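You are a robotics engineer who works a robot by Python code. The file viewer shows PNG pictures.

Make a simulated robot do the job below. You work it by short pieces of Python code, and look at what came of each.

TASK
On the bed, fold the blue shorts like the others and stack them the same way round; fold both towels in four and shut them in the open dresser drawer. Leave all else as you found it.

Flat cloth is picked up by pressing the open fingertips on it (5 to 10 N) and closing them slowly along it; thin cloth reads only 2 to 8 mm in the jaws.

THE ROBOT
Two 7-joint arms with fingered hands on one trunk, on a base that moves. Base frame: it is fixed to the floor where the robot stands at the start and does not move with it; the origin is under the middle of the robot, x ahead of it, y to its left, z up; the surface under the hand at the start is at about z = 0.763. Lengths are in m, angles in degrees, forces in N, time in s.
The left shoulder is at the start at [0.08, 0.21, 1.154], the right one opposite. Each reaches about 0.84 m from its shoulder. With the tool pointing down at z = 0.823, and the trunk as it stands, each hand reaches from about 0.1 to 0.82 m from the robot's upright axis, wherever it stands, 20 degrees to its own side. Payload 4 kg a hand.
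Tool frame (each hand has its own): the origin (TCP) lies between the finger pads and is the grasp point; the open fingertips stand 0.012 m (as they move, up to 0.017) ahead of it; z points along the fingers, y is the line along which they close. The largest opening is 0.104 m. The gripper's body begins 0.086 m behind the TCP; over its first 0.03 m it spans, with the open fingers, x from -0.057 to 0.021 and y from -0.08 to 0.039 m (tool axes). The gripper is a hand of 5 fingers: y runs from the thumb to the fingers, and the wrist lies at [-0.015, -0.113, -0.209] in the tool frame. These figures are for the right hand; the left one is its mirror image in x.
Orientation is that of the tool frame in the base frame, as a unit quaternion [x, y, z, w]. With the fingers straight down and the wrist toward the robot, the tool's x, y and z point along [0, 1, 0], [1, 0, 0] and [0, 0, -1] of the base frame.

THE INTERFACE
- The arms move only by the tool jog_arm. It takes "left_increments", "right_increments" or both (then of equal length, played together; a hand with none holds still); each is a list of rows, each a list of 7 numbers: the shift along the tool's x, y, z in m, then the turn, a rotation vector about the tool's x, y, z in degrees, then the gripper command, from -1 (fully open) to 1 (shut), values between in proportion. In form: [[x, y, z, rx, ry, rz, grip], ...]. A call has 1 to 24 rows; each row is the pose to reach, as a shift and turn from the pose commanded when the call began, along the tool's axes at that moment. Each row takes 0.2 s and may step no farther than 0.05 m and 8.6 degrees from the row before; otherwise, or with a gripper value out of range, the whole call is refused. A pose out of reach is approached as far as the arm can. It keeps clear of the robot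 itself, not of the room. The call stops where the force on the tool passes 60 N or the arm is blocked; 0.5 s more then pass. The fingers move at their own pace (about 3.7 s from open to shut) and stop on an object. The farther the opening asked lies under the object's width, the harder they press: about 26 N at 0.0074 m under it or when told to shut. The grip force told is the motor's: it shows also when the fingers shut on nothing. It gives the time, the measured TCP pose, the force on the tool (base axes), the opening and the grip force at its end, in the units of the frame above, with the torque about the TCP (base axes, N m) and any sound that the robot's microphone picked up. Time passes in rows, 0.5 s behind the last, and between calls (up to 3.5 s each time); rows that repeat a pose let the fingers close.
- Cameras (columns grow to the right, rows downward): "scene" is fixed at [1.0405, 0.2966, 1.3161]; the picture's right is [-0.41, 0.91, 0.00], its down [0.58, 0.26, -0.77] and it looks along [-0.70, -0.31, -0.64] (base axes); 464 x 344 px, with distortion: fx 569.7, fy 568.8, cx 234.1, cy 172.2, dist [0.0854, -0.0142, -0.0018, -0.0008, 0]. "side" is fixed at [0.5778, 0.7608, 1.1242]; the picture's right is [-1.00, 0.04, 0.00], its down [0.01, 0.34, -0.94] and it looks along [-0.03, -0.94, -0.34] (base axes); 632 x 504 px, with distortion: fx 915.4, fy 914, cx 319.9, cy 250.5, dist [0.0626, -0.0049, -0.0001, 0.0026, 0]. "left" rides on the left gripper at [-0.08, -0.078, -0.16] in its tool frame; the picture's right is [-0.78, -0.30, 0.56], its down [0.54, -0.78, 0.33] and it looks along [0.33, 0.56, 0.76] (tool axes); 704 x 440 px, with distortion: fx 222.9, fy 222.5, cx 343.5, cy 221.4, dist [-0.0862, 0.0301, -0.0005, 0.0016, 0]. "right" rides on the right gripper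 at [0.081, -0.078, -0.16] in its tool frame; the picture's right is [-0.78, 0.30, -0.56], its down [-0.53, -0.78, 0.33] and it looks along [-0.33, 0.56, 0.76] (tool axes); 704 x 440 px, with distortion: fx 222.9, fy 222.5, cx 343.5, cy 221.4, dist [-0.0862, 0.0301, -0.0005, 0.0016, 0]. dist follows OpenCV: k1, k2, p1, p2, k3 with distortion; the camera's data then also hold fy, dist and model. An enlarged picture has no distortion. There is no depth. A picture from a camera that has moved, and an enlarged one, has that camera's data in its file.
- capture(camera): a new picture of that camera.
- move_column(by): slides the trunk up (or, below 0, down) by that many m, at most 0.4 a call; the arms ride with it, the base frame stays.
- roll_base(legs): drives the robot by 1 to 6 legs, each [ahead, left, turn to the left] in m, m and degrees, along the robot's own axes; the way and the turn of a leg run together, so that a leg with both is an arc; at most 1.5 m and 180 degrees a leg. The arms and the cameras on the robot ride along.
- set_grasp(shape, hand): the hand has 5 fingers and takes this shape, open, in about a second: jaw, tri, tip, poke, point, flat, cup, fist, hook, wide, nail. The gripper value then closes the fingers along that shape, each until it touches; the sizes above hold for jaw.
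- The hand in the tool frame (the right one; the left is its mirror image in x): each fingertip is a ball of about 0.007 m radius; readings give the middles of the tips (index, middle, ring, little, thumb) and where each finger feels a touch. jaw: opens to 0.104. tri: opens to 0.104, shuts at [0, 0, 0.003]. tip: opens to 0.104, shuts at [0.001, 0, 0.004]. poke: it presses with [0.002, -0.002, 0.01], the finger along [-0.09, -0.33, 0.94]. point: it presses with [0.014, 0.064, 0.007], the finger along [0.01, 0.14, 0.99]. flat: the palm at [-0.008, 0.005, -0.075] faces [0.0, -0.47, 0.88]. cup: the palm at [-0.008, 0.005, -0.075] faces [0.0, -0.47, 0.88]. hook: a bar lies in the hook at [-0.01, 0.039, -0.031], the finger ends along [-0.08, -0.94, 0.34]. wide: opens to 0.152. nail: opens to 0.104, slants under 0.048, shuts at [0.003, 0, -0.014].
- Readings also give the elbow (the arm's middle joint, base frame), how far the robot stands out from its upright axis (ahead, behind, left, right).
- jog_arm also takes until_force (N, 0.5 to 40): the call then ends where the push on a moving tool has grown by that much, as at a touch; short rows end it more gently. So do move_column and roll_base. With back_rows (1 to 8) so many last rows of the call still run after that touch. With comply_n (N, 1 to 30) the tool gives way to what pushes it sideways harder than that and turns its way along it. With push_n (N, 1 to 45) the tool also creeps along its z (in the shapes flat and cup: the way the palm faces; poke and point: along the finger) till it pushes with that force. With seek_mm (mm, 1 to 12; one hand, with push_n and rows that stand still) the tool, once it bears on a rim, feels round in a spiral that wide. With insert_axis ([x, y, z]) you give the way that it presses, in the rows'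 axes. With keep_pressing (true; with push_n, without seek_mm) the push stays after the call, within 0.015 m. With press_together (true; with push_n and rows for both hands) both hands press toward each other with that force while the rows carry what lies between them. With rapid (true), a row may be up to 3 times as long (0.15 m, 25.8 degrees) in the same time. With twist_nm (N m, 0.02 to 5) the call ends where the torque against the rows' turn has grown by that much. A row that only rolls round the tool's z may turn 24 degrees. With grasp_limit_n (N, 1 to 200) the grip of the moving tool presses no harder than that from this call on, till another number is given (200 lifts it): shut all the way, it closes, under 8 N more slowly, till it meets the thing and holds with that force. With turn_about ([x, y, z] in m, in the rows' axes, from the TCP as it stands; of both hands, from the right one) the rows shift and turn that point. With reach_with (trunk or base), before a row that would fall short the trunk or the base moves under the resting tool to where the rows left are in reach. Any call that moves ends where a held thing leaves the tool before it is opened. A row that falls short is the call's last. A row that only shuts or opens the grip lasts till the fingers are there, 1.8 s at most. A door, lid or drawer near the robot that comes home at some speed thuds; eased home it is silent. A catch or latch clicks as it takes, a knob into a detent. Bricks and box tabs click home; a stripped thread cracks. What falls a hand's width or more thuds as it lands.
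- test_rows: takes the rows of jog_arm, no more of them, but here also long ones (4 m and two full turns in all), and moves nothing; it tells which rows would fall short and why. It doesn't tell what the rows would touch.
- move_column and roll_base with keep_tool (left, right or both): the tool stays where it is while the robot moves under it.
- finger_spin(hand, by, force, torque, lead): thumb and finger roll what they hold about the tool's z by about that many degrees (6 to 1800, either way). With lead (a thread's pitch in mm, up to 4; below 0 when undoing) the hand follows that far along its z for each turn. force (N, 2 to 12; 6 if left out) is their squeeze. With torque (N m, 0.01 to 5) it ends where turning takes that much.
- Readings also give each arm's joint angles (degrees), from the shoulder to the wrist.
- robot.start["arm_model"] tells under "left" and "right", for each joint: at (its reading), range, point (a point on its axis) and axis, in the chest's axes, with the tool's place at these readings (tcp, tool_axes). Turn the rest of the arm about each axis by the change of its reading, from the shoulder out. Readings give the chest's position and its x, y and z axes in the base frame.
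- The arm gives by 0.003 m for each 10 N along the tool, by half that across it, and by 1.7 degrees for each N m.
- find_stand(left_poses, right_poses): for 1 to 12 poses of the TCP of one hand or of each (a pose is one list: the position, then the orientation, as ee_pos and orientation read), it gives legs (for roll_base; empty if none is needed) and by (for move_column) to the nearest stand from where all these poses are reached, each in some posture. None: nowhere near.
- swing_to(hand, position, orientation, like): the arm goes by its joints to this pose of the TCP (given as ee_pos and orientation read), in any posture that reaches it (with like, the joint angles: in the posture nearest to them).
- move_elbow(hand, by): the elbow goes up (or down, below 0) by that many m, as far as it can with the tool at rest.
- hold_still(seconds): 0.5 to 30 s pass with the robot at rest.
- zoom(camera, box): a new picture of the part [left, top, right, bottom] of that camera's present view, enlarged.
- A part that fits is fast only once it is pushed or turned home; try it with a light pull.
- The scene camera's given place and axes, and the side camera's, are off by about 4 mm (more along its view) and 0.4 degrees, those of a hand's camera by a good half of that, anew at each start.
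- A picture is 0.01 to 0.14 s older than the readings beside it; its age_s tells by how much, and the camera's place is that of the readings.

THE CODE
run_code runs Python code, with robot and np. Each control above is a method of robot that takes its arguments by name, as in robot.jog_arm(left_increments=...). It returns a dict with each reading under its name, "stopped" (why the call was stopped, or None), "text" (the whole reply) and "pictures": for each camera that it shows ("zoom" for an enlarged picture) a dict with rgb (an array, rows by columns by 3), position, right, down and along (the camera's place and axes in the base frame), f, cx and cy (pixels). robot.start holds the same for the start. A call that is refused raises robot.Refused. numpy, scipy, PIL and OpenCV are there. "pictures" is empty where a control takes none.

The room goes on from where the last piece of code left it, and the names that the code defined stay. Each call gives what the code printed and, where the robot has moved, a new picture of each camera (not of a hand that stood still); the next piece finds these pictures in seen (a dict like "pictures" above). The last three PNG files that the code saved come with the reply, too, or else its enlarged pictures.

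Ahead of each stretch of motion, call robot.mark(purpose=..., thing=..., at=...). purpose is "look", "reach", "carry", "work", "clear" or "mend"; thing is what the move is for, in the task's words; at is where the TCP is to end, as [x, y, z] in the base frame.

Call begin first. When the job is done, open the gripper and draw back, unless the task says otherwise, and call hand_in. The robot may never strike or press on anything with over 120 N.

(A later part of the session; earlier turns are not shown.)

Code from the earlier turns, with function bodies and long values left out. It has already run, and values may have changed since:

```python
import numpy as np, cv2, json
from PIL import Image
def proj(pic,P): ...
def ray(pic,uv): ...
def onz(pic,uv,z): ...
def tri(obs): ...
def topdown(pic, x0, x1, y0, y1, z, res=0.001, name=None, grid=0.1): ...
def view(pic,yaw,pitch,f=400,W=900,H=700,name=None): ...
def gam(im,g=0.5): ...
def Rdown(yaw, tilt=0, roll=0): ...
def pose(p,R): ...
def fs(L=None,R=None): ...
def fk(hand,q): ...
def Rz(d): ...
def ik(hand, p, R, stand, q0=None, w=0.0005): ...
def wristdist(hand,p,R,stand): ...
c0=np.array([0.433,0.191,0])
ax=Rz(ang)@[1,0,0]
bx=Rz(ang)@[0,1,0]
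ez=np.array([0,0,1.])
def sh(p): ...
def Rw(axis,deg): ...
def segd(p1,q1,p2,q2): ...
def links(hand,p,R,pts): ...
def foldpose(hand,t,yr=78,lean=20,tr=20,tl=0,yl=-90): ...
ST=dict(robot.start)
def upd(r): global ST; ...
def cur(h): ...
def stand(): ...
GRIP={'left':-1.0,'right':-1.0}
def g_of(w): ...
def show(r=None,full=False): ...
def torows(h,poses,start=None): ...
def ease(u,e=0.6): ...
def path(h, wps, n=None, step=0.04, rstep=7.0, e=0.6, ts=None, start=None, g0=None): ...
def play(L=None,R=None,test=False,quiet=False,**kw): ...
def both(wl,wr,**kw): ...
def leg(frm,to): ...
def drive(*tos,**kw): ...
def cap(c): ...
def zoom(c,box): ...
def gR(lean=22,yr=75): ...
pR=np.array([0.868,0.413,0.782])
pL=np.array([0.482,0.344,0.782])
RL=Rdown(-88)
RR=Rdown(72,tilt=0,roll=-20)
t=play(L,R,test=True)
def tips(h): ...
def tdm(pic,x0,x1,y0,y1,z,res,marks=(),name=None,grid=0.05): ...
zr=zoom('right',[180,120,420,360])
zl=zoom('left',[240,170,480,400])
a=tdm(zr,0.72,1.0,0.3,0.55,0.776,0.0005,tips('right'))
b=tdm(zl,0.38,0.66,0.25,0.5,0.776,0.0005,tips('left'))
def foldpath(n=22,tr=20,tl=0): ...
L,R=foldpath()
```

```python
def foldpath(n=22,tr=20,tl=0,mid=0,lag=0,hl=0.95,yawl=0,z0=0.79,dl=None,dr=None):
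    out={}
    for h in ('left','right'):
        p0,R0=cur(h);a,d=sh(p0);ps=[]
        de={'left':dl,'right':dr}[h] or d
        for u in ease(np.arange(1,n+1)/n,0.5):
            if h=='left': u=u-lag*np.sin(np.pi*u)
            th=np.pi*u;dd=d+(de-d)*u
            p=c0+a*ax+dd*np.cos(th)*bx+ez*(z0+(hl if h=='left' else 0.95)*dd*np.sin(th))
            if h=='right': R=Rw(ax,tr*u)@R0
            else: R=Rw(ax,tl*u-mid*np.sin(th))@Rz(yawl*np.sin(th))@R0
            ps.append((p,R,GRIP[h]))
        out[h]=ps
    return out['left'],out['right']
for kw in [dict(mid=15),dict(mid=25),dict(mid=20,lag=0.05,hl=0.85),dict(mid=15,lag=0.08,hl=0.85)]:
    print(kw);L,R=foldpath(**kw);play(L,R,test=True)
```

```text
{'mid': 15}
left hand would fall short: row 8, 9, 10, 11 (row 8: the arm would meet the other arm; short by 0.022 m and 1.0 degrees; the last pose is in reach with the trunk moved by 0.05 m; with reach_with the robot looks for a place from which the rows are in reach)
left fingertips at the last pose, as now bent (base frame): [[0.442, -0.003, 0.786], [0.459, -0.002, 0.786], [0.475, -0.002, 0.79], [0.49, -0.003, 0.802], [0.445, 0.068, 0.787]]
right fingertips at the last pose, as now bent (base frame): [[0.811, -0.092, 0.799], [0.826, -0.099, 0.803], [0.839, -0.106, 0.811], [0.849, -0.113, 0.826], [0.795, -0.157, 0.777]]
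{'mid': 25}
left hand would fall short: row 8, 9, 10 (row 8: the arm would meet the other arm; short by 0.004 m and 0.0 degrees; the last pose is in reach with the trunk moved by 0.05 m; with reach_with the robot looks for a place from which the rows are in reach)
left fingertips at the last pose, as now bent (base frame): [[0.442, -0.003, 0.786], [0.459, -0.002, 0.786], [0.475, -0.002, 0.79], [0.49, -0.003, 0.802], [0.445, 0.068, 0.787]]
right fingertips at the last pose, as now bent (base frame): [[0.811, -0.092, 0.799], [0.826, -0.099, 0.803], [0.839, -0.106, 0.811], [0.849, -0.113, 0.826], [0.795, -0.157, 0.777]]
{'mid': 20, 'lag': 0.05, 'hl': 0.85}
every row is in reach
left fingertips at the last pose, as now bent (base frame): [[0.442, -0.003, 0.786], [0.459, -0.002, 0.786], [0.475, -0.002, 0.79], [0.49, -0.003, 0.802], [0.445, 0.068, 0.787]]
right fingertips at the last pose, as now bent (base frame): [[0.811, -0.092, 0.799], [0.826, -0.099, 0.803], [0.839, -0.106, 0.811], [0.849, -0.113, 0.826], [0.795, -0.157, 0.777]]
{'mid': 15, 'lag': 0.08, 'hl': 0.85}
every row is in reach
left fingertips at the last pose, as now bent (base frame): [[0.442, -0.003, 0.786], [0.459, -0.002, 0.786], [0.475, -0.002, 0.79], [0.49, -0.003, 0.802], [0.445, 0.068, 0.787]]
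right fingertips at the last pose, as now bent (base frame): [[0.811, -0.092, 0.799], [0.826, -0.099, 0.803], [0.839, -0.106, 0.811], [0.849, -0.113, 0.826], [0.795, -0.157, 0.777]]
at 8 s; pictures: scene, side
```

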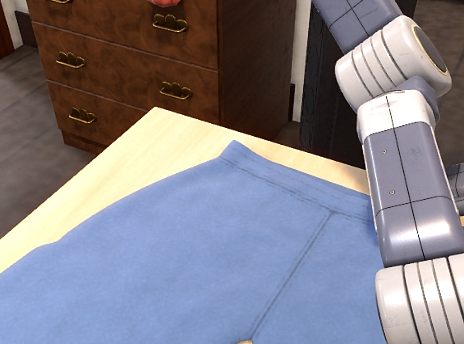

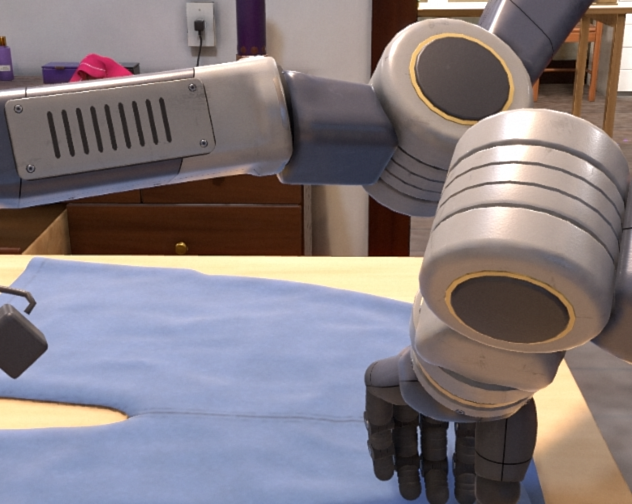

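```python
pl,Rl=cur('left');pr,Rr=cur('right');print(pl,pr)
tl=np.array([0.486,0.341,0.791]);tr_=np.array([0.867,0.414,0.791])
L=path('left',[(tl,None,None)],n=3);R=path('right',[(tr_,None,None)],n=3)
L+=[L[-1]]*5;R+=[R[-1]]*5
r=play(L,R,push_n=7);print(r['text'])
```

```text
[0.4827 0.3426 0.8108] [0.868  0.413  0.8106]
t 10.2 stopped None base [0.1237, 0.1542, 33.6] chest z 1.1545
  left [0.4848, 0.3413, 0.788] F [-1.4, 0.3, 6.3] w 0.0547 gf 0.0 q [8.8, 42.4, -54.9, 75.3, 70.1, -90.8, -73.2] elb [0.211, 0.522, 0.925]
  right [0.8671, 0.4139, 0.7893] F [-3.0, -0.3, 5.3] w 0.0547 gf 0.2 q [-9.7, 63.8, 50.1, 28.5, -19.9, -47.2, -67.7] elb [0.492, 0.222, 1.011]
   | left_mean force: [-1.57, 0.04, 7.79]
   | right_mean force: [-1.44, -0.54, 3.36]
   | right_touch: [[0.0091, 0.0357, 0.0116], -, -, -, -]
   | left joints allow a turn about the tool's z of: [90.0, -140.0]
   | right joints allow a turn about the tool's z of: [40.0, -10.0]
t: 10.2
left_ee_pos: [0.4848, 0.3413, 0.788]
left_orientation: [1.0, 0.017, 0.001, 0.001]
left_force: [-1.4, 0.3, 6.3]
left_mean force: [-1.57, 0.04, 7.79]
left_torque: [-0.11, -0.08, -0.03]
left_gripper_width: 0.0547
left_finger_force: 0.0
left_shape: jaw
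left_fingertips: [[-0.0061, 0.0339, 0.0043], [0.0109, 0.0346, 0.0049], [0.0269, 0.0349, -0.0006], [0.0424, 0.0371, -0.012], [0.0001, -0.0358, 0.0019]]
left_joint angles: [8.8, 42.4, -54.9, 75.3, 70.1, -90.8, -73.2]
left_elbow: [0.211, 0.522, 0.925]
right_ee_pos: [0.8671, 0.4139, 0.7893]
right_orientation: [0.153, 0.973, -0.022, 0.172]
right_force: [-3.0, -0.3, 5.3]
right_mean force: [-1.44, -0.54, 3.36]
right_torque: [0.17, -0.15, 0.06]
right_gripper_width: 0.0547
right_finger_force: 0.2
right_shape: jaw
right_fingertips: [[0.0065, 0.0333, 0.0037], [-0.0113, 0.0352, 0.0046], [-0.0269, 0.0359, 0.0007], [-0.0431, 0.037, -0.0113], [-0.0003, -0.0351, 0.0027]]
right_touch: [[0.0091, 0.0357, 0.0116], -, -, -, -]
right_joint angles: [-9.7, 63.8, 50.1, 28.5, -19.9, -47.2, -67.7]
right_elbow: [0.492, 0.222, 1.011]
left joints allow a turn about the tool's z of: [90.0, -140.0]
right joints allow a turn about the tool's z of: [40.0, -10.0]
trunk travel left (down, up): [-0.529, 0.311]
robot x, y, heading: [0.1237, 0.1542, 33.6]
stands out: [0.82, 0.27, 0.33, 0.28]
chest position: [0.13, 0.1618, 1.1545]
chest axes: [[0.8324, 0.5542, -0.0018], [-0.5542, 0.8324, -0.0005], [0.0012, 0.0014, 1.0]]
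at 10 s; pictures: scene, right, left, side
```

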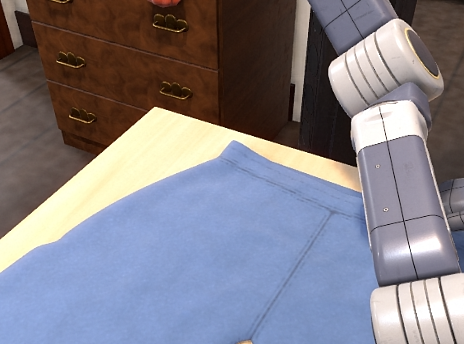

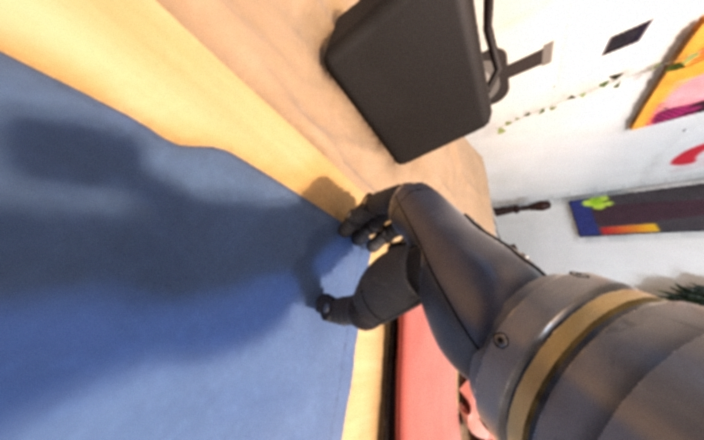

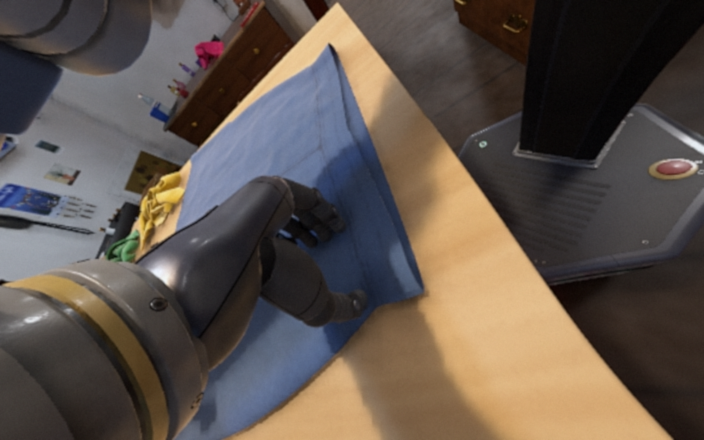

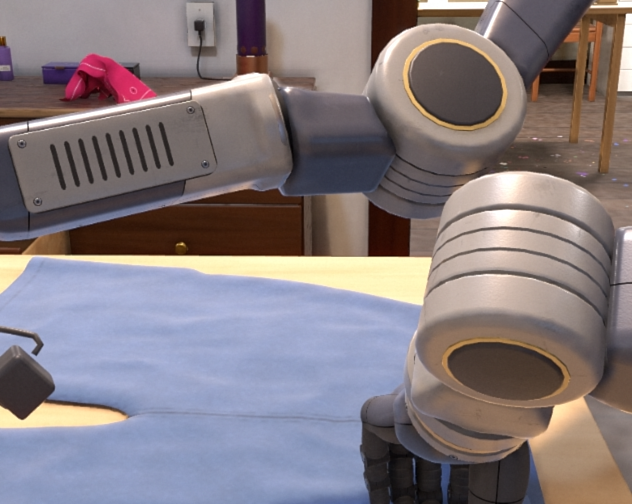

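```python
def pinchrows(h,w0,shift,n=14,rx=0,hold=3,wend=0.004):
    rows=[]
    for i in range(1,n+1):
        u=i/n
        rows.append([0,shift*u,0,rx*min(1,i/2),0,0,g_of(w0+(wend-w0)*u)])
    rows+=[[0,shift,0,rx,0,0,1.0]]*hold
    return rows
r=upd(robot.jog_arm(left_increments=pinchrows('left',0.055,0.02),right_increments=pinchrows('right',0.055,-0.02,rx=-2.5),push_n=7))
GRIP['left']=GRIP['right']=1.0
show(r);print(r['left_fingertips'],r['right_fingertips'])
zr=zoom('right',[260,180,420,330]);zl=zoom('left',[270,180,450,340])
```

```text
t 14.2 stopped None base [0.1237, 0.1541, 33.5] chest z 1.1545
  left [0.4855, 0.3212, 0.7883] F [-0.9, 3.1, 7.7] w 0.0074 gf 26.1 q [6.3, 42.2, -55.0, 75.8, 69.5, -89.5, -70.8] elb [0.216, 0.516, 0.925]
  right [0.8639, 0.3959, 0.7892] F [0.8, 3.1, 7.5] w 0.0119 gf 25.6 q [-11.7, 59.9, 52.1, 37.5, -13.6, -50.3, -74.3] elb [0.478, 0.221, 0.993]
   | left_mean force: [-0.43, 3.89, 8.1]
   | right_mean force: [1.41, 3.36, 8.8]
   | right_touch: [[0.0112, 0.0172, 0.0106], -, -, -, -]
   | left joints allow a turn about the tool's z of: [80.0, -130.0]
   | right joints allow a turn about the tool's z of: [40.0, -20.0]
[[-0.0024, 0.0116, 0.0052], [0.0121, 0.0106, 0.0033], [0.027, 0.008, 0.0014], [0.043, 0.008, -0.0128], [0.0009, -0.0033, -0.0007]] [[0.007, 0.0153, 0.004], [-0.0106, 0.0132, 0.0045], [-0.0281, 0.0088, 0.0008], [-0.0435, 0.0113, -0.0122], [0.0028, 0.0019, -0.002]]
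at 14 s; pictures: scene, right, left, side, 055_zoom.png, 056_zoom.png
```

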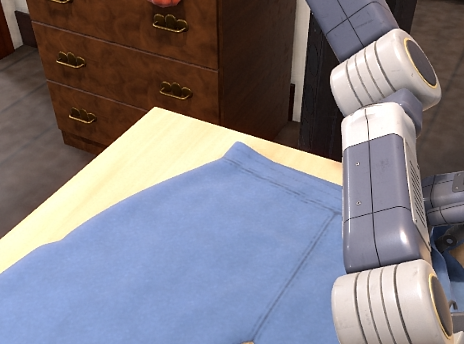

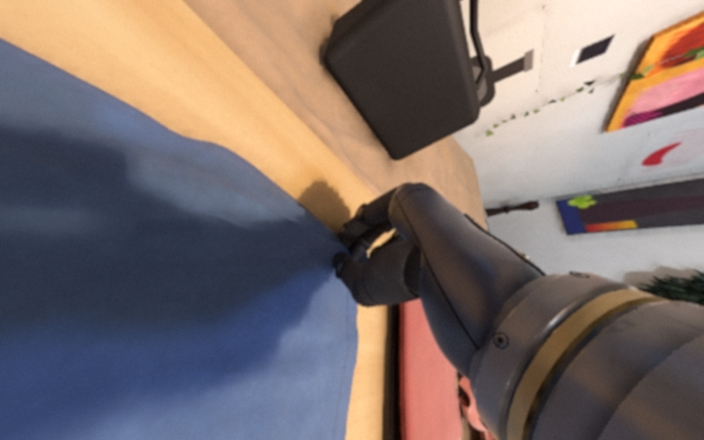

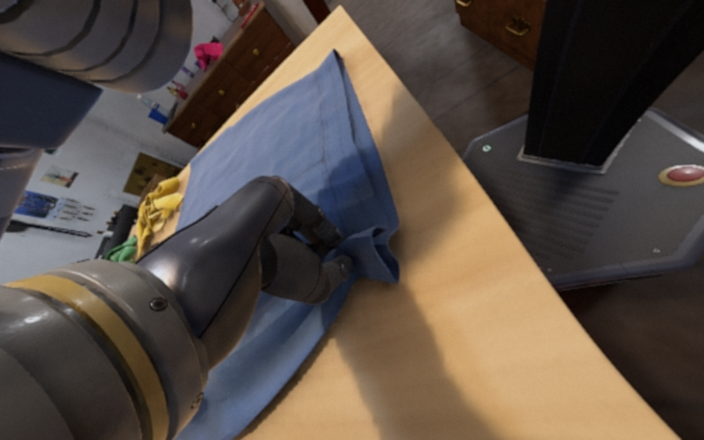

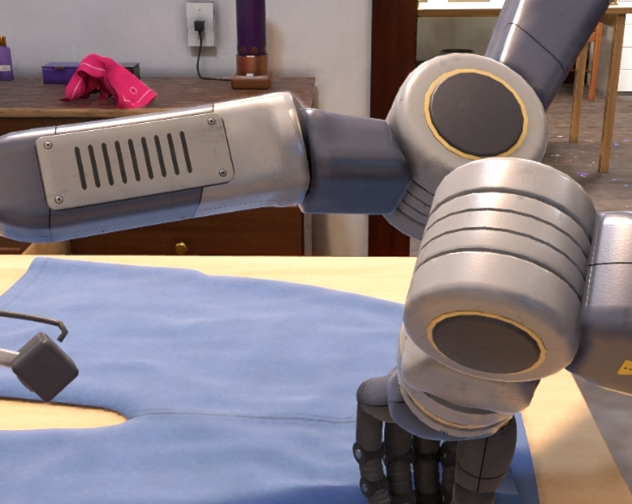

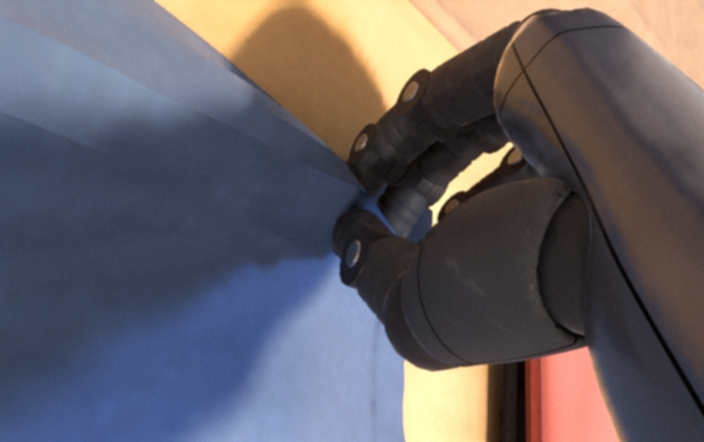

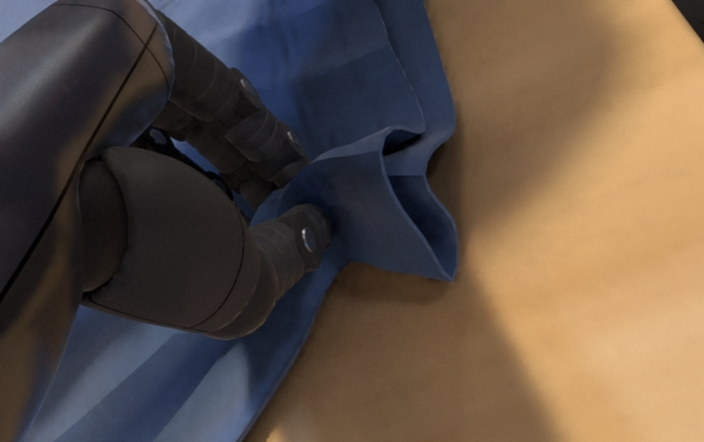

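```python
robot.mark(purpose='work',thing='blue shorts',at=[0.82,-0.10,0.79])
pl,Rl=cur('left');pr,Rr=cur('right')
L=path('left',[(pl+[0,-0.003,0.032],None,None)],n=4);R=path('right',[(pr+[0,-0.004,0.055],None,None)],n=4)
r=play(L,R);print(r['left_fingertips'],r['right_fingertips'])
zr=zoom('right',[240,150,420,330]);zl=zoom('left',[270,180,450,340])
```

```text
t 15.6 stopped None base [0.1237, 0.1541, 33.5] chest z 1.1545
  left [0.4862, 0.3178, 0.8172] F [0.3, -0.3, -1.6] w 0.0063 gf 26.1 q [5.6, 44.4, -53.6, 78.9, 70.6, -92.2, -66.7] elb [0.224, 0.519, 0.932]
  right [0.8634, 0.3893, 0.838] F [-0.1, 0.6, -0.8] w 0.0094 gf 11.4 q [-13.3, 62.0, 50.3, 45.0, -15.1, -59.1, -72.1] elb [0.477, 0.229, 1.002]
   | left joints allow a turn about the tool's z of: [80.0, -110.0]
   | right joints allow a turn about the tool's z of: [110.0, -30.0]
[[0.0002, 0.0118, 0.004], [0.0108, 0.0098, 0.0041], [0.0285, 0.007, 0.0013], [0.0432, 0.0073, -0.0119], [0.0009, -0.0033, -0.0007]] [[0.0063, 0.0155, 0.0048], [-0.011, 0.0129, 0.0039], [-0.0285, 0.0074, 0.0016], [-0.0435, 0.0099, -0.0119], [0.0024, 0.0, -0.0007]]
at 16 s; pictures: scene, right, left, side, 059_zoom.png, 060_zoom.png
```

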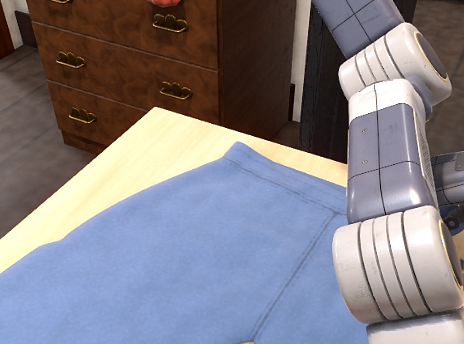

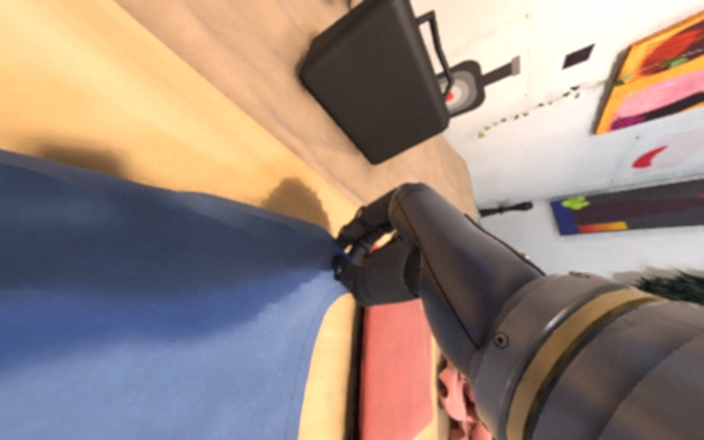

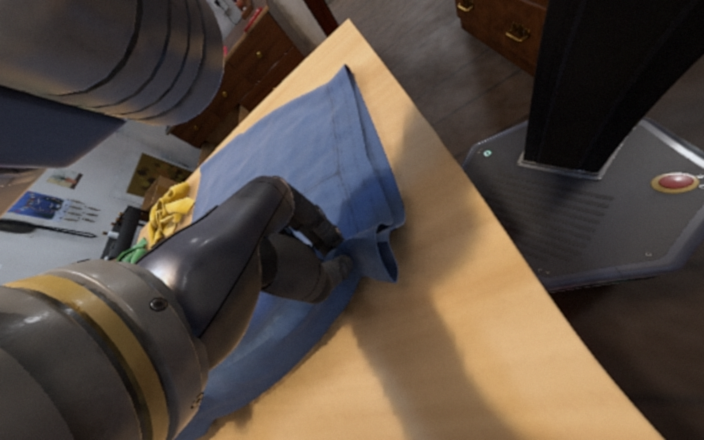

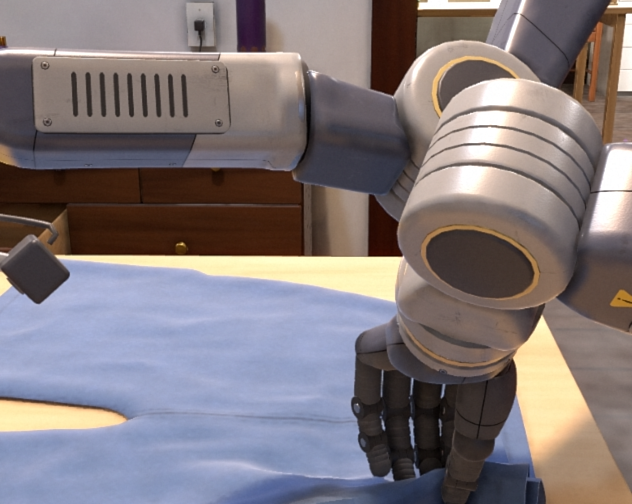

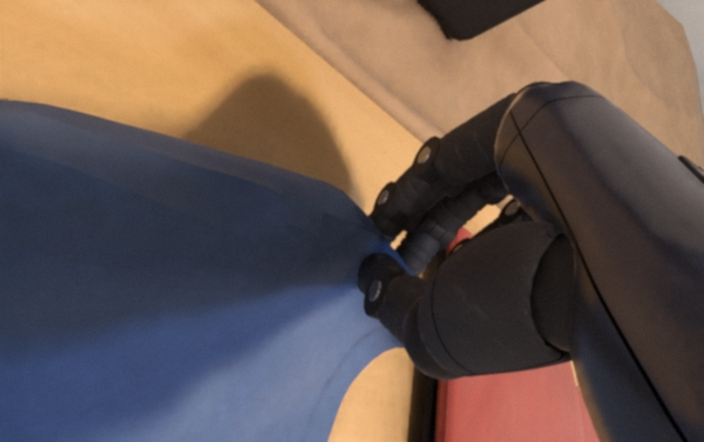

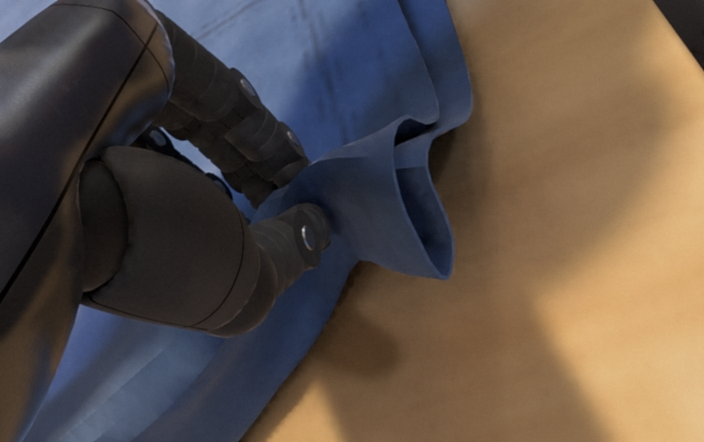

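```python
c0=np.array([0.433,0.197,0]);ang=-7.2;ax=Rz(ang)@[1,0,0];bx=Rz(ang)@[0,1,0]
def arc(n=22,tr=25,tl=15,mid=15,lag=0.05,hl=0.9,dl=0.122,dr=0.243,zl=0.812,zr=0.82):
    out={}
    for h in ('left','right'):
        p0,R0=cur(h);a,b=sh(p0);k=hl if h=='left' else 0.97;z0=0.786
        r0=np.hypot(b,(p0[2]-z0)/k);t0=np.arctan2((p0[2]-z0)/k,b)
        be,ze=(-dl,zl) if h=='left' else (-dr,zr)
        r1=np.hypot(be,(ze-z0)/k);t1=np.arctan2((ze-z0)/k,be);ps=[]
        for u in ease(np.arange(1,n+1)/n,0.5):
            if h=='left': u=u-lag*np.sin(np.pi*u)
            th=t0+(t1-t0)*u;dd=r0+(r1-r0)*u
            p=c0+a*ax+dd*np.cos(th)*bx+ez*(z0+k*dd*np.sin(th))
            R=Rw(ax,tr*u)@R0 if h=='right' else Rw(ax,tl*u**2-mid*np.sin(np.pi*u))@R0
            ps.append((p,R,1.0))
        out[h]=ps
    return out['left'],out['right']
L,R=arc(n=24);t=play(L,R,test=True)
if 'every row' in t['text']: play(L,R)
```

```text
every row is in reach
left fingertips at the last pose, as now bent (base frame): [[0.456, 0.061, 0.805], [0.468, 0.063, 0.806], [0.485, 0.066, 0.81], [0.499, 0.063, 0.823], [0.457, 0.075, 0.813]]
right fingertips at the last pose, as now bent (base frame): [[0.805, -0.077, 0.821], [0.819, -0.086, 0.825], [0.831, -0.1, 0.829], [0.84, -0.108, 0.845], [0.802, -0.094, 0.82]]
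t 23.7 stopped None base [0.1237, 0.1542, 33.6] chest z 1.154
  left [0.4571, 0.0709, 0.8117] F [0.3, 1.0, 0.7] w 0.0061 gf 25.8 q [-35.6, 56.0, -62.1, 70.1, 56.8, -79.4, -29.4] elb [0.323, 0.389, 0.979]
  right [0.8042, -0.0943, 0.8202] F [-0.8, 0.9, -0.5] w 0.0065 gf 12.0 q [76.3, 43.5, -12.4, 49.4, 74.1, -92.2, -103.8] elb [0.45, -0.104, 0.923]
   | left joints allow a turn about the tool's z of: [70.0, -90.0]
   | right joints allow a turn about the tool's z of: [110.0, -80.0]
at 24 s; pictures: scene, right, left, side
```

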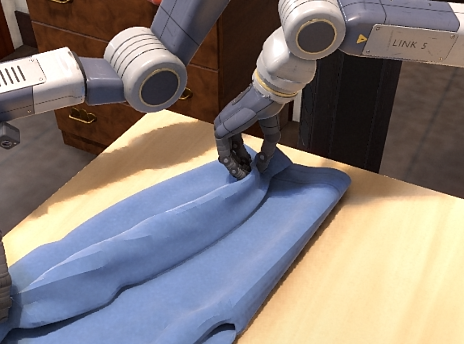

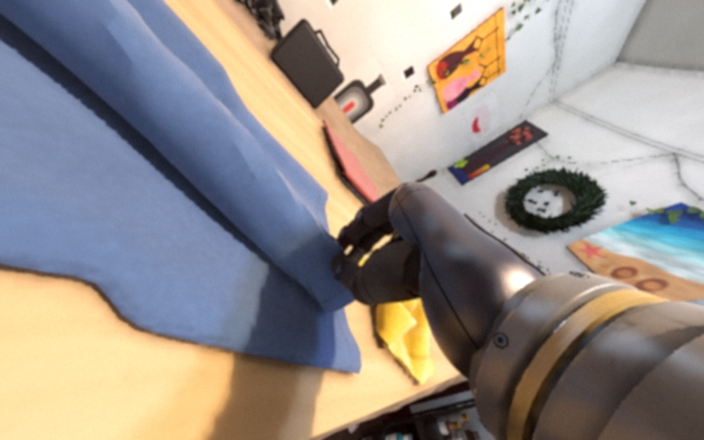

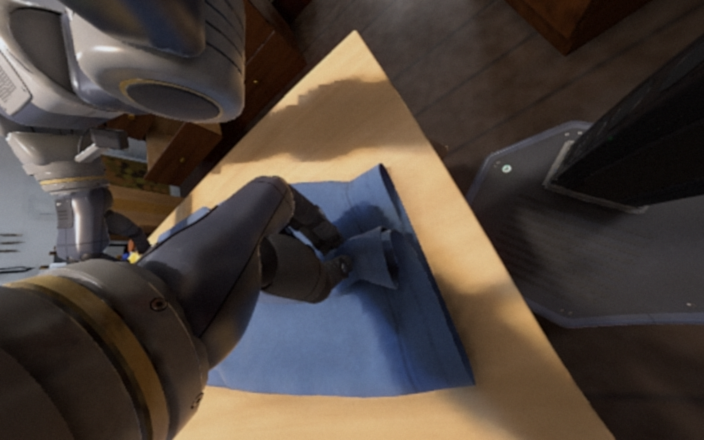

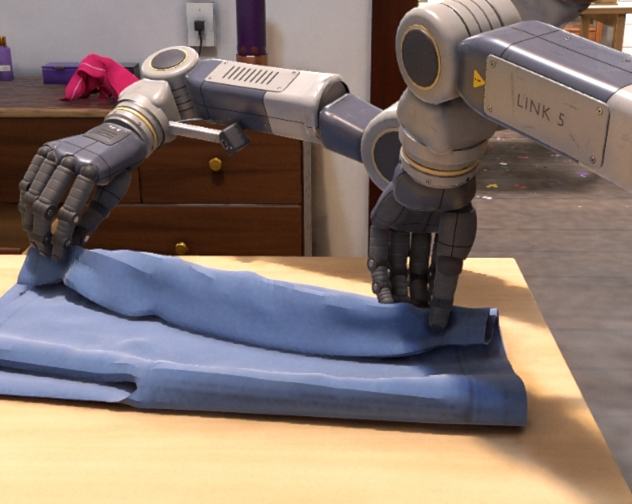

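```python
ZB=0.774
def zfull(c):
    H,W=seen[c]['rgb'].shape[:2];return zoom(c,[0,0,W,H])
a=tdm(seen['scene'],0.3,1.0,-0.25,0.3,0.783,0.001);b=tdm(seen['side'],0.3,1.0,-0.25,0.3,0.783,0.001);c=tdm(seen['right'],0.3,1.0,-0.25,0.3,0.783,0.001)
Image.fromarray(np.hstack([a,b,c])).save('a.png')
z1=zoom('scene',[180,110,380,260]);Image.fromarray(z1['rgb']).save('b.png')
z2=zoom('side',[0,200,300,430]);Image.fromarray(z2['rgb']).save('c.png')
```

```text
at 24 s; pictures: a.png, b.png, c.png
```

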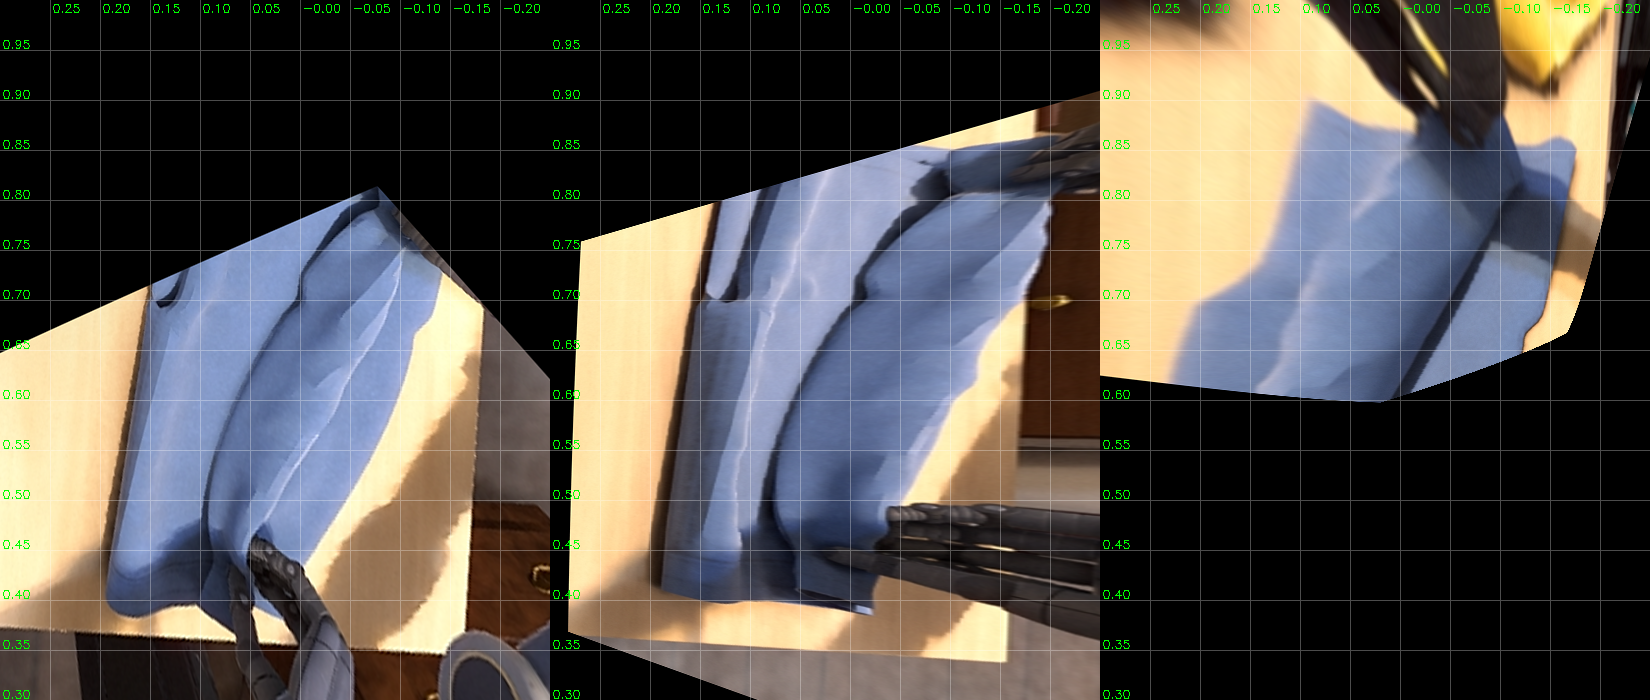

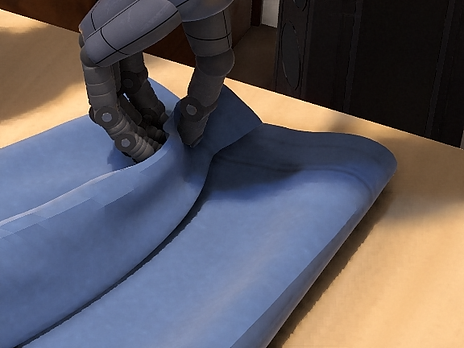

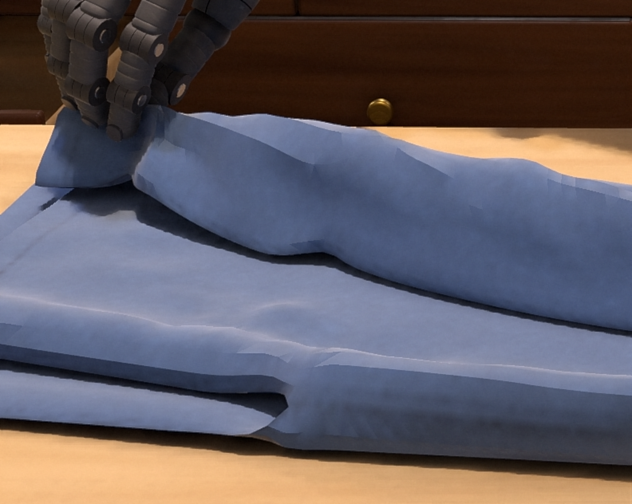

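```python
robot.mark(purpose='work',thing='blue shorts',at=[0.79,-0.17,0.83])
pl,Rl=cur('left');pr,Rr=cur('right')
def wp(p,R,out,z,rot,w): return (np.r_[(p-bx*out)[:2],z],Rw(ax,rot)@R,g_of(w))
wl=[wp(pl,Rl,0.006,0.803,5,0.0),wp(pl,Rl,0.022,0.801,5,0.03),wp(pl,Rl,0.075,0.803,0,0.04),wp(pl,Rl,0.10,0.835,-8,0.04)]
wr=[wp(pr,Rr,0.006,0.808,0,0.0),wp(pr,Rr,0.022,0.806,0,0.03),wp(pr,Rr,0.075,0.806,-12,0.04),wp(pr,Rr,0.10,0.845,-22,0.04)]
ts=[2,8,15,19]
L=path('left',wl,n=19,ts=ts,e=0);R=path('right',wr,n=19,ts=ts,e=0)
t=play(L,R,test=True)
if 'every row' in t['text']: play(L,R)
```

```text
every row is in reach
left fingertips at the last pose, as now bent (base frame): [[0.444, -0.04, 0.829], [0.456, -0.037, 0.829], [0.472, -0.033, 0.833], [0.487, -0.035, 0.846], [0.445, -0.024, 0.835]]
right fingertips at the last pose, as now bent (base frame): [[0.792, -0.177, 0.839], [0.806, -0.185, 0.845], [0.819, -0.195, 0.853], [0.827, -0.198, 0.87], [0.79, -0.193, 0.844]]
t 28.0 stopped None base [0.1237, 0.1542, 33.6] chest z 1.1541
  left [0.4453, -0.0283, 0.8345] F [0.1, 1.0, 0.4] w 0.0403 gf 0.0 q [-48.5, 60.3, -57.8, 60.4, 59.9, -71.2, -26.1] elb [0.33, 0.33, 0.997]
  right [0.7917, -0.1933, 0.8443] F [0.0, -0.3, -0.9] w 0.0409 gf 0.1 q [83.3, 52.2, -20.0, 52.0, 62.3, -94.5, -105.2] elb [0.452, -0.147, 0.956]
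   | left joints allow a turn about the tool's z of: [50.0, -30.0]
   | right joints allow a turn about the tool's z of: [10.0, -80.0]
at 28 s; pictures: scene, right, left, side
```

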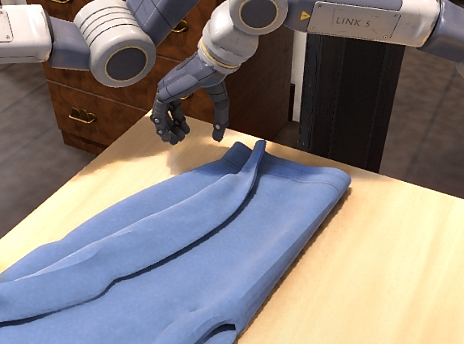

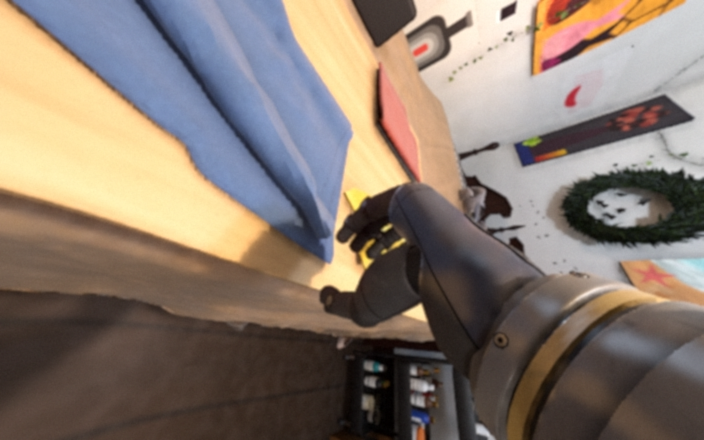

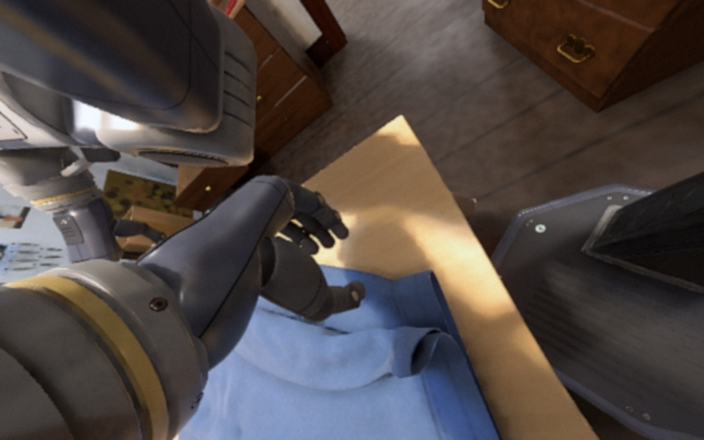

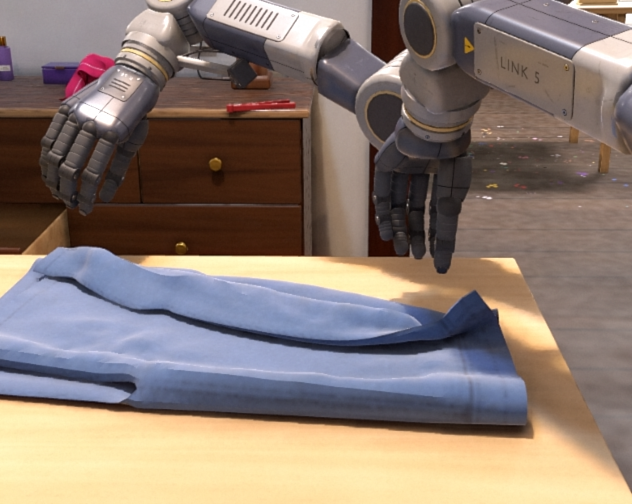

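```python
PB=dict(seen)
zr=zoom('right',[0,160,480,440]);Image.fromarray(gam(zr['rgb'],0.55)).save('a.png');ZSIDE=zr
z1=zoom('right',[90,0,400,280]);Image.fromarray(z1['rgb']).save('b.png')
a=tdm(seen['scene'],0.3,1.0,-0.25,0.3,0.79,0.001);b=tdm(seen['side'],0.3,1.0,-0.25,0.3,0.79,0.001);c=tdm(seen['left'],0.3,1.0,-0.25,0.3,0.79,0.001)
Image.fromarray(np.hstack([a,b,c])).save('c.png')
print(zr['position'])
```

```text
[ 0.6424 -0.2413  0.9598]
at 28 s; pictures: a.png, b.png, c.png
```

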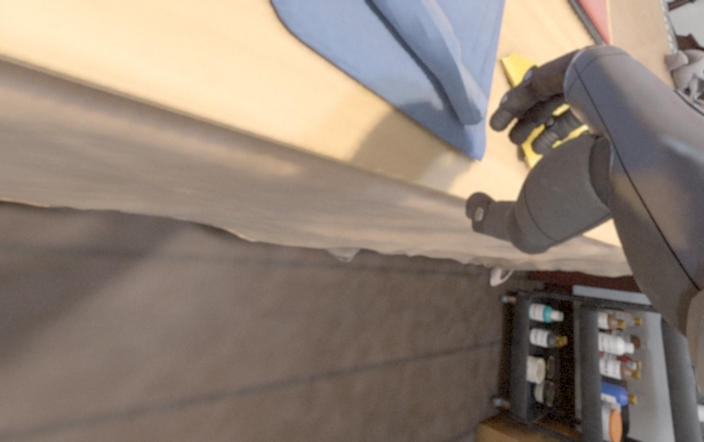

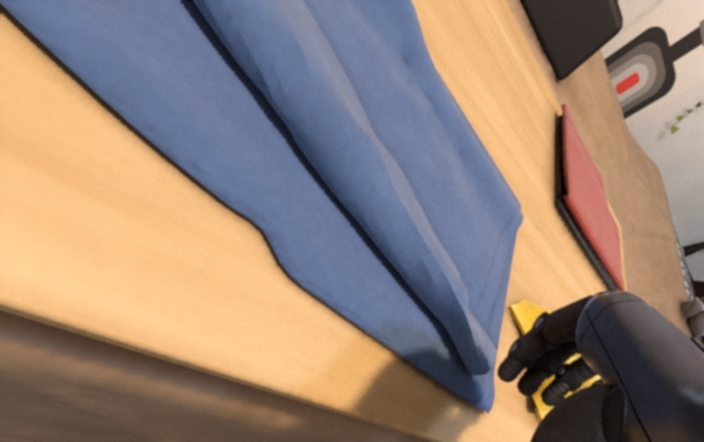

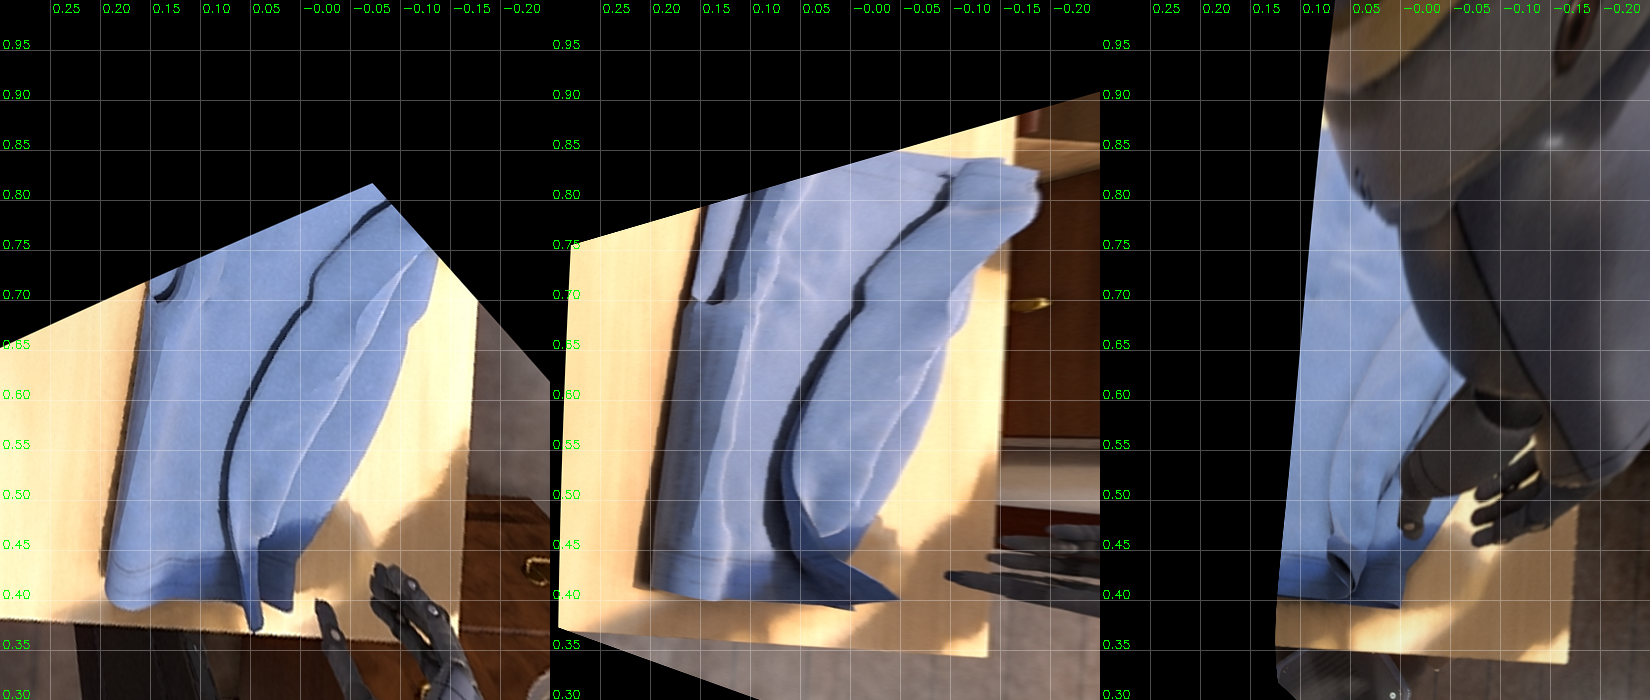

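```python
for z in (0.0,0.2,0.3,0.4):
    print(z,onz(ZSIDE,[(0,201),(130,210),(250,241),(400,256),(520,270),(345,260),(497,282)],z)[:,:2].round(3).tolist())
print('board edge',onz(ZSIDE,[(0,57),(250,130),(460,197)],0.774).round(3).tolist())
print('cart wheels',onz(ZSIDE,[(505,298),(497,403)],0.0).round(3).tolist())
zs=zoom('side',[0,220,540,440]);zc=zoom('scene',[0,130,360,344])
print('flap notch',tri([(seen['scene'],(108,284)),(seen['side'],(160,311))]))
print('waist tip',tri([(seen['scene'],(264,140)),(seen['side'],(476,291))]))
print('crotch top',tri([(seen['scene'],(236,325)),(seen['side'],(136,383))]))
```

```text
0.0 [[0.599, -0.216], [0.744, -0.215], [0.96, -0.262], [1.405, -0.292], [2.157, -0.351], [1.211, -0.303], [1.966, -0.395]]
0.2 [[0.608, -0.221], [0.723, -0.22], [0.894, -0.257], [1.246, -0.281], [1.842, -0.328], [1.093, -0.29], [1.69, -0.363]]
0.3 [[0.613, -0.224], [0.712, -0.223], [0.861, -0.255], [1.167, -0.276], [1.684, -0.317], [1.034, -0.284], [1.552, -0.347]]
0.4 [[0.617, -0.227], [0.702, -0.226], [0.828, -0.253], [1.087, -0.271], [1.526, -0.306], [0.974, -0.277], [1.414, -0.331]]
board edge [[0.617, -0.193, 0.774], [0.688, -0.196, 0.774], [0.841, -0.207, 0.774]]
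cart wheels [[2.034, -0.462, 0.0], [2.003, -0.821, 0.0]]
flap notch (array([ 0.69960449, -0.01947578,  0.78330737]), array([0.0025, 0.0025]))
waist tip (array([0.4259057 , 0.06818358, 0.83624931]), array([0.0013, 0.0013]))
crotch top (array([0.69682387, 0.14460025, 0.79506877]), array([0.004, 0.004]))
at 28 s; pictures: 072_zoom.png, 073_zoom.png
```

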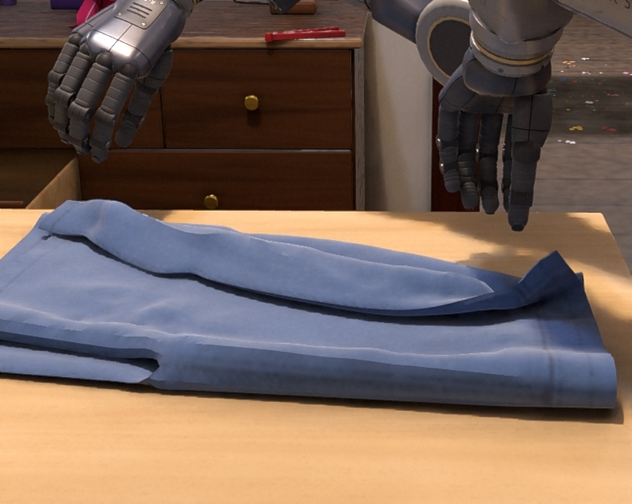

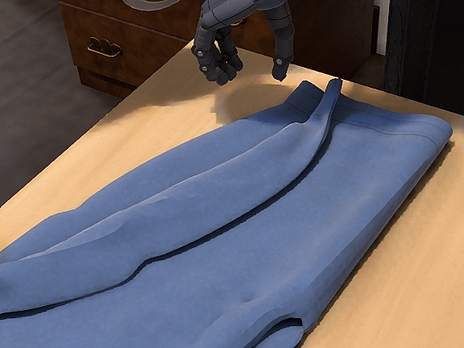

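```python
def standof(legs):
    x,y,h=stand()[:3]
    for a,l,t in legs:
        d=Rz(h)@[a,l,0];x+=d[0];y+=d[1];h+=t
    return round(x,3),round(y,3),round(h,1)
import time
t0=time.time()
for x in (0.95,1.0,1.05,1.1,1.15):
  for y in (0.33,0.36,0.39,0.42):
    l,b=fs(L=[pose([x,y,0.85],Rdown(90))])
    print(x,y,None if l is None else (standof(l),b))
print(time.time()-t0)
```

```text
0.95 0.33 None
0.95 0.36 None
0.95 0.39 None
0.95 0.42 None
1.0 0.33 None
1.0 0.36 None
1.0 0.39 None
1.0 0.42 None
1.05 0.33 None
1.05 0.36 None
1.05 0.39 None
1.05 0.42 None
1.1 0.33 None
1.1 0.36 None
1.1 0.39 None
1.1 0.42 None
1.15 0.33 None
1.15 0.36 None
1.15 0.39 None
1.15 0.42 None
4.995119571685791
at 28 s; pictures: scene, side
```

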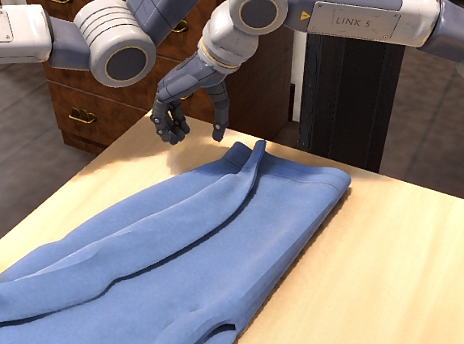

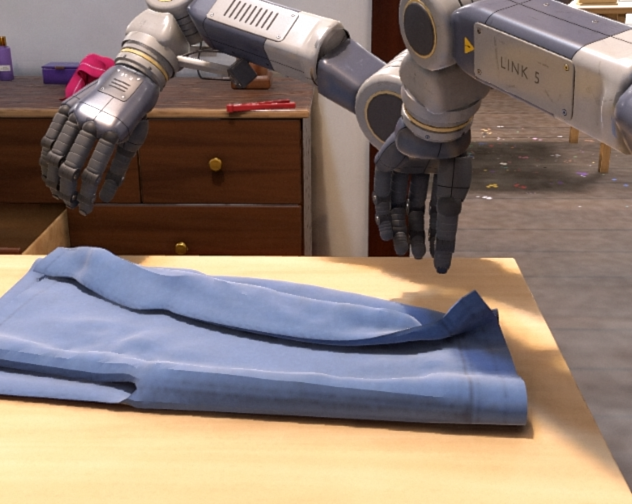

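```python
res=set()
for x in (0.9,0.97,1.04,1.11):
  for y in (0.15,0.18,0.21,0.24,0.27,0.30):
    l,b=fs(L=[pose([x,y,0.85],Rdown(90))])
    s=None if l is None else standof(l)
    print(x,y,s and tuple(map(float,s)),b, s and round(s[1]+0.0612*(s[0]-1.1),3))
```

```text
0.9 0.15 (0.788, -0.575, 33.6) 0.0 -0.594
0.9 0.18 (0.788, -0.575, 33.6) 0.0 -0.594
0.9 0.21 (0.788, -0.575, 33.6) 0.0 -0.594
0.9 0.24 (0.788, -0.575, 18.6) -0.1 -0.594
0.9 0.27 (0.124, 0.154, -56.4) -0.1 0.094
0.9 0.3 (0.124, 0.154, -56.4) -0.1 0.094
0.97 0.15 (0.788, -0.575, 33.6) 0.0 -0.594
0.97 0.18 (0.788, -0.575, 33.6) 0.0 -0.594
0.97 0.21 (0.788, -0.575, 18.6) 0.0 -0.594
0.97 0.24 (1.059, -0.575, 33.6) -0.1 -0.578
0.97 0.27 None None None
0.97 0.3 None None None
1.04 0.15 (0.788, -0.575, 33.6) -0.1 -0.594
1.04 0.18 (0.788, -0.575, 18.6) 0.0 -0.594
1.04 0.21 (1.059, -0.575, 33.6) 0.0 -0.578
1.04 0.24 (1.059, -0.575, 33.6) -0.1 -0.578
1.04 0.27 (1.059, -0.575, 33.6) -0.1 -0.578
1.04 0.3 None None None
1.11 0.15 (0.892, -0.596, 33.6) -0.1 -0.609
1.11 0.18 (1.059, -0.575, 33.6) 0.0 -0.578
1.11 0.21 (1.059, -0.575, 33.6) 0.0 -0.578
1.11 0.24 (1.059, -0.575, 33.6) -0.1 -0.578
1.11 0.27 (1.059, -0.575, 18.6) -0.1 -0.578
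1.11 0.3 None None None
at 28 s; pictures: scene, side
```

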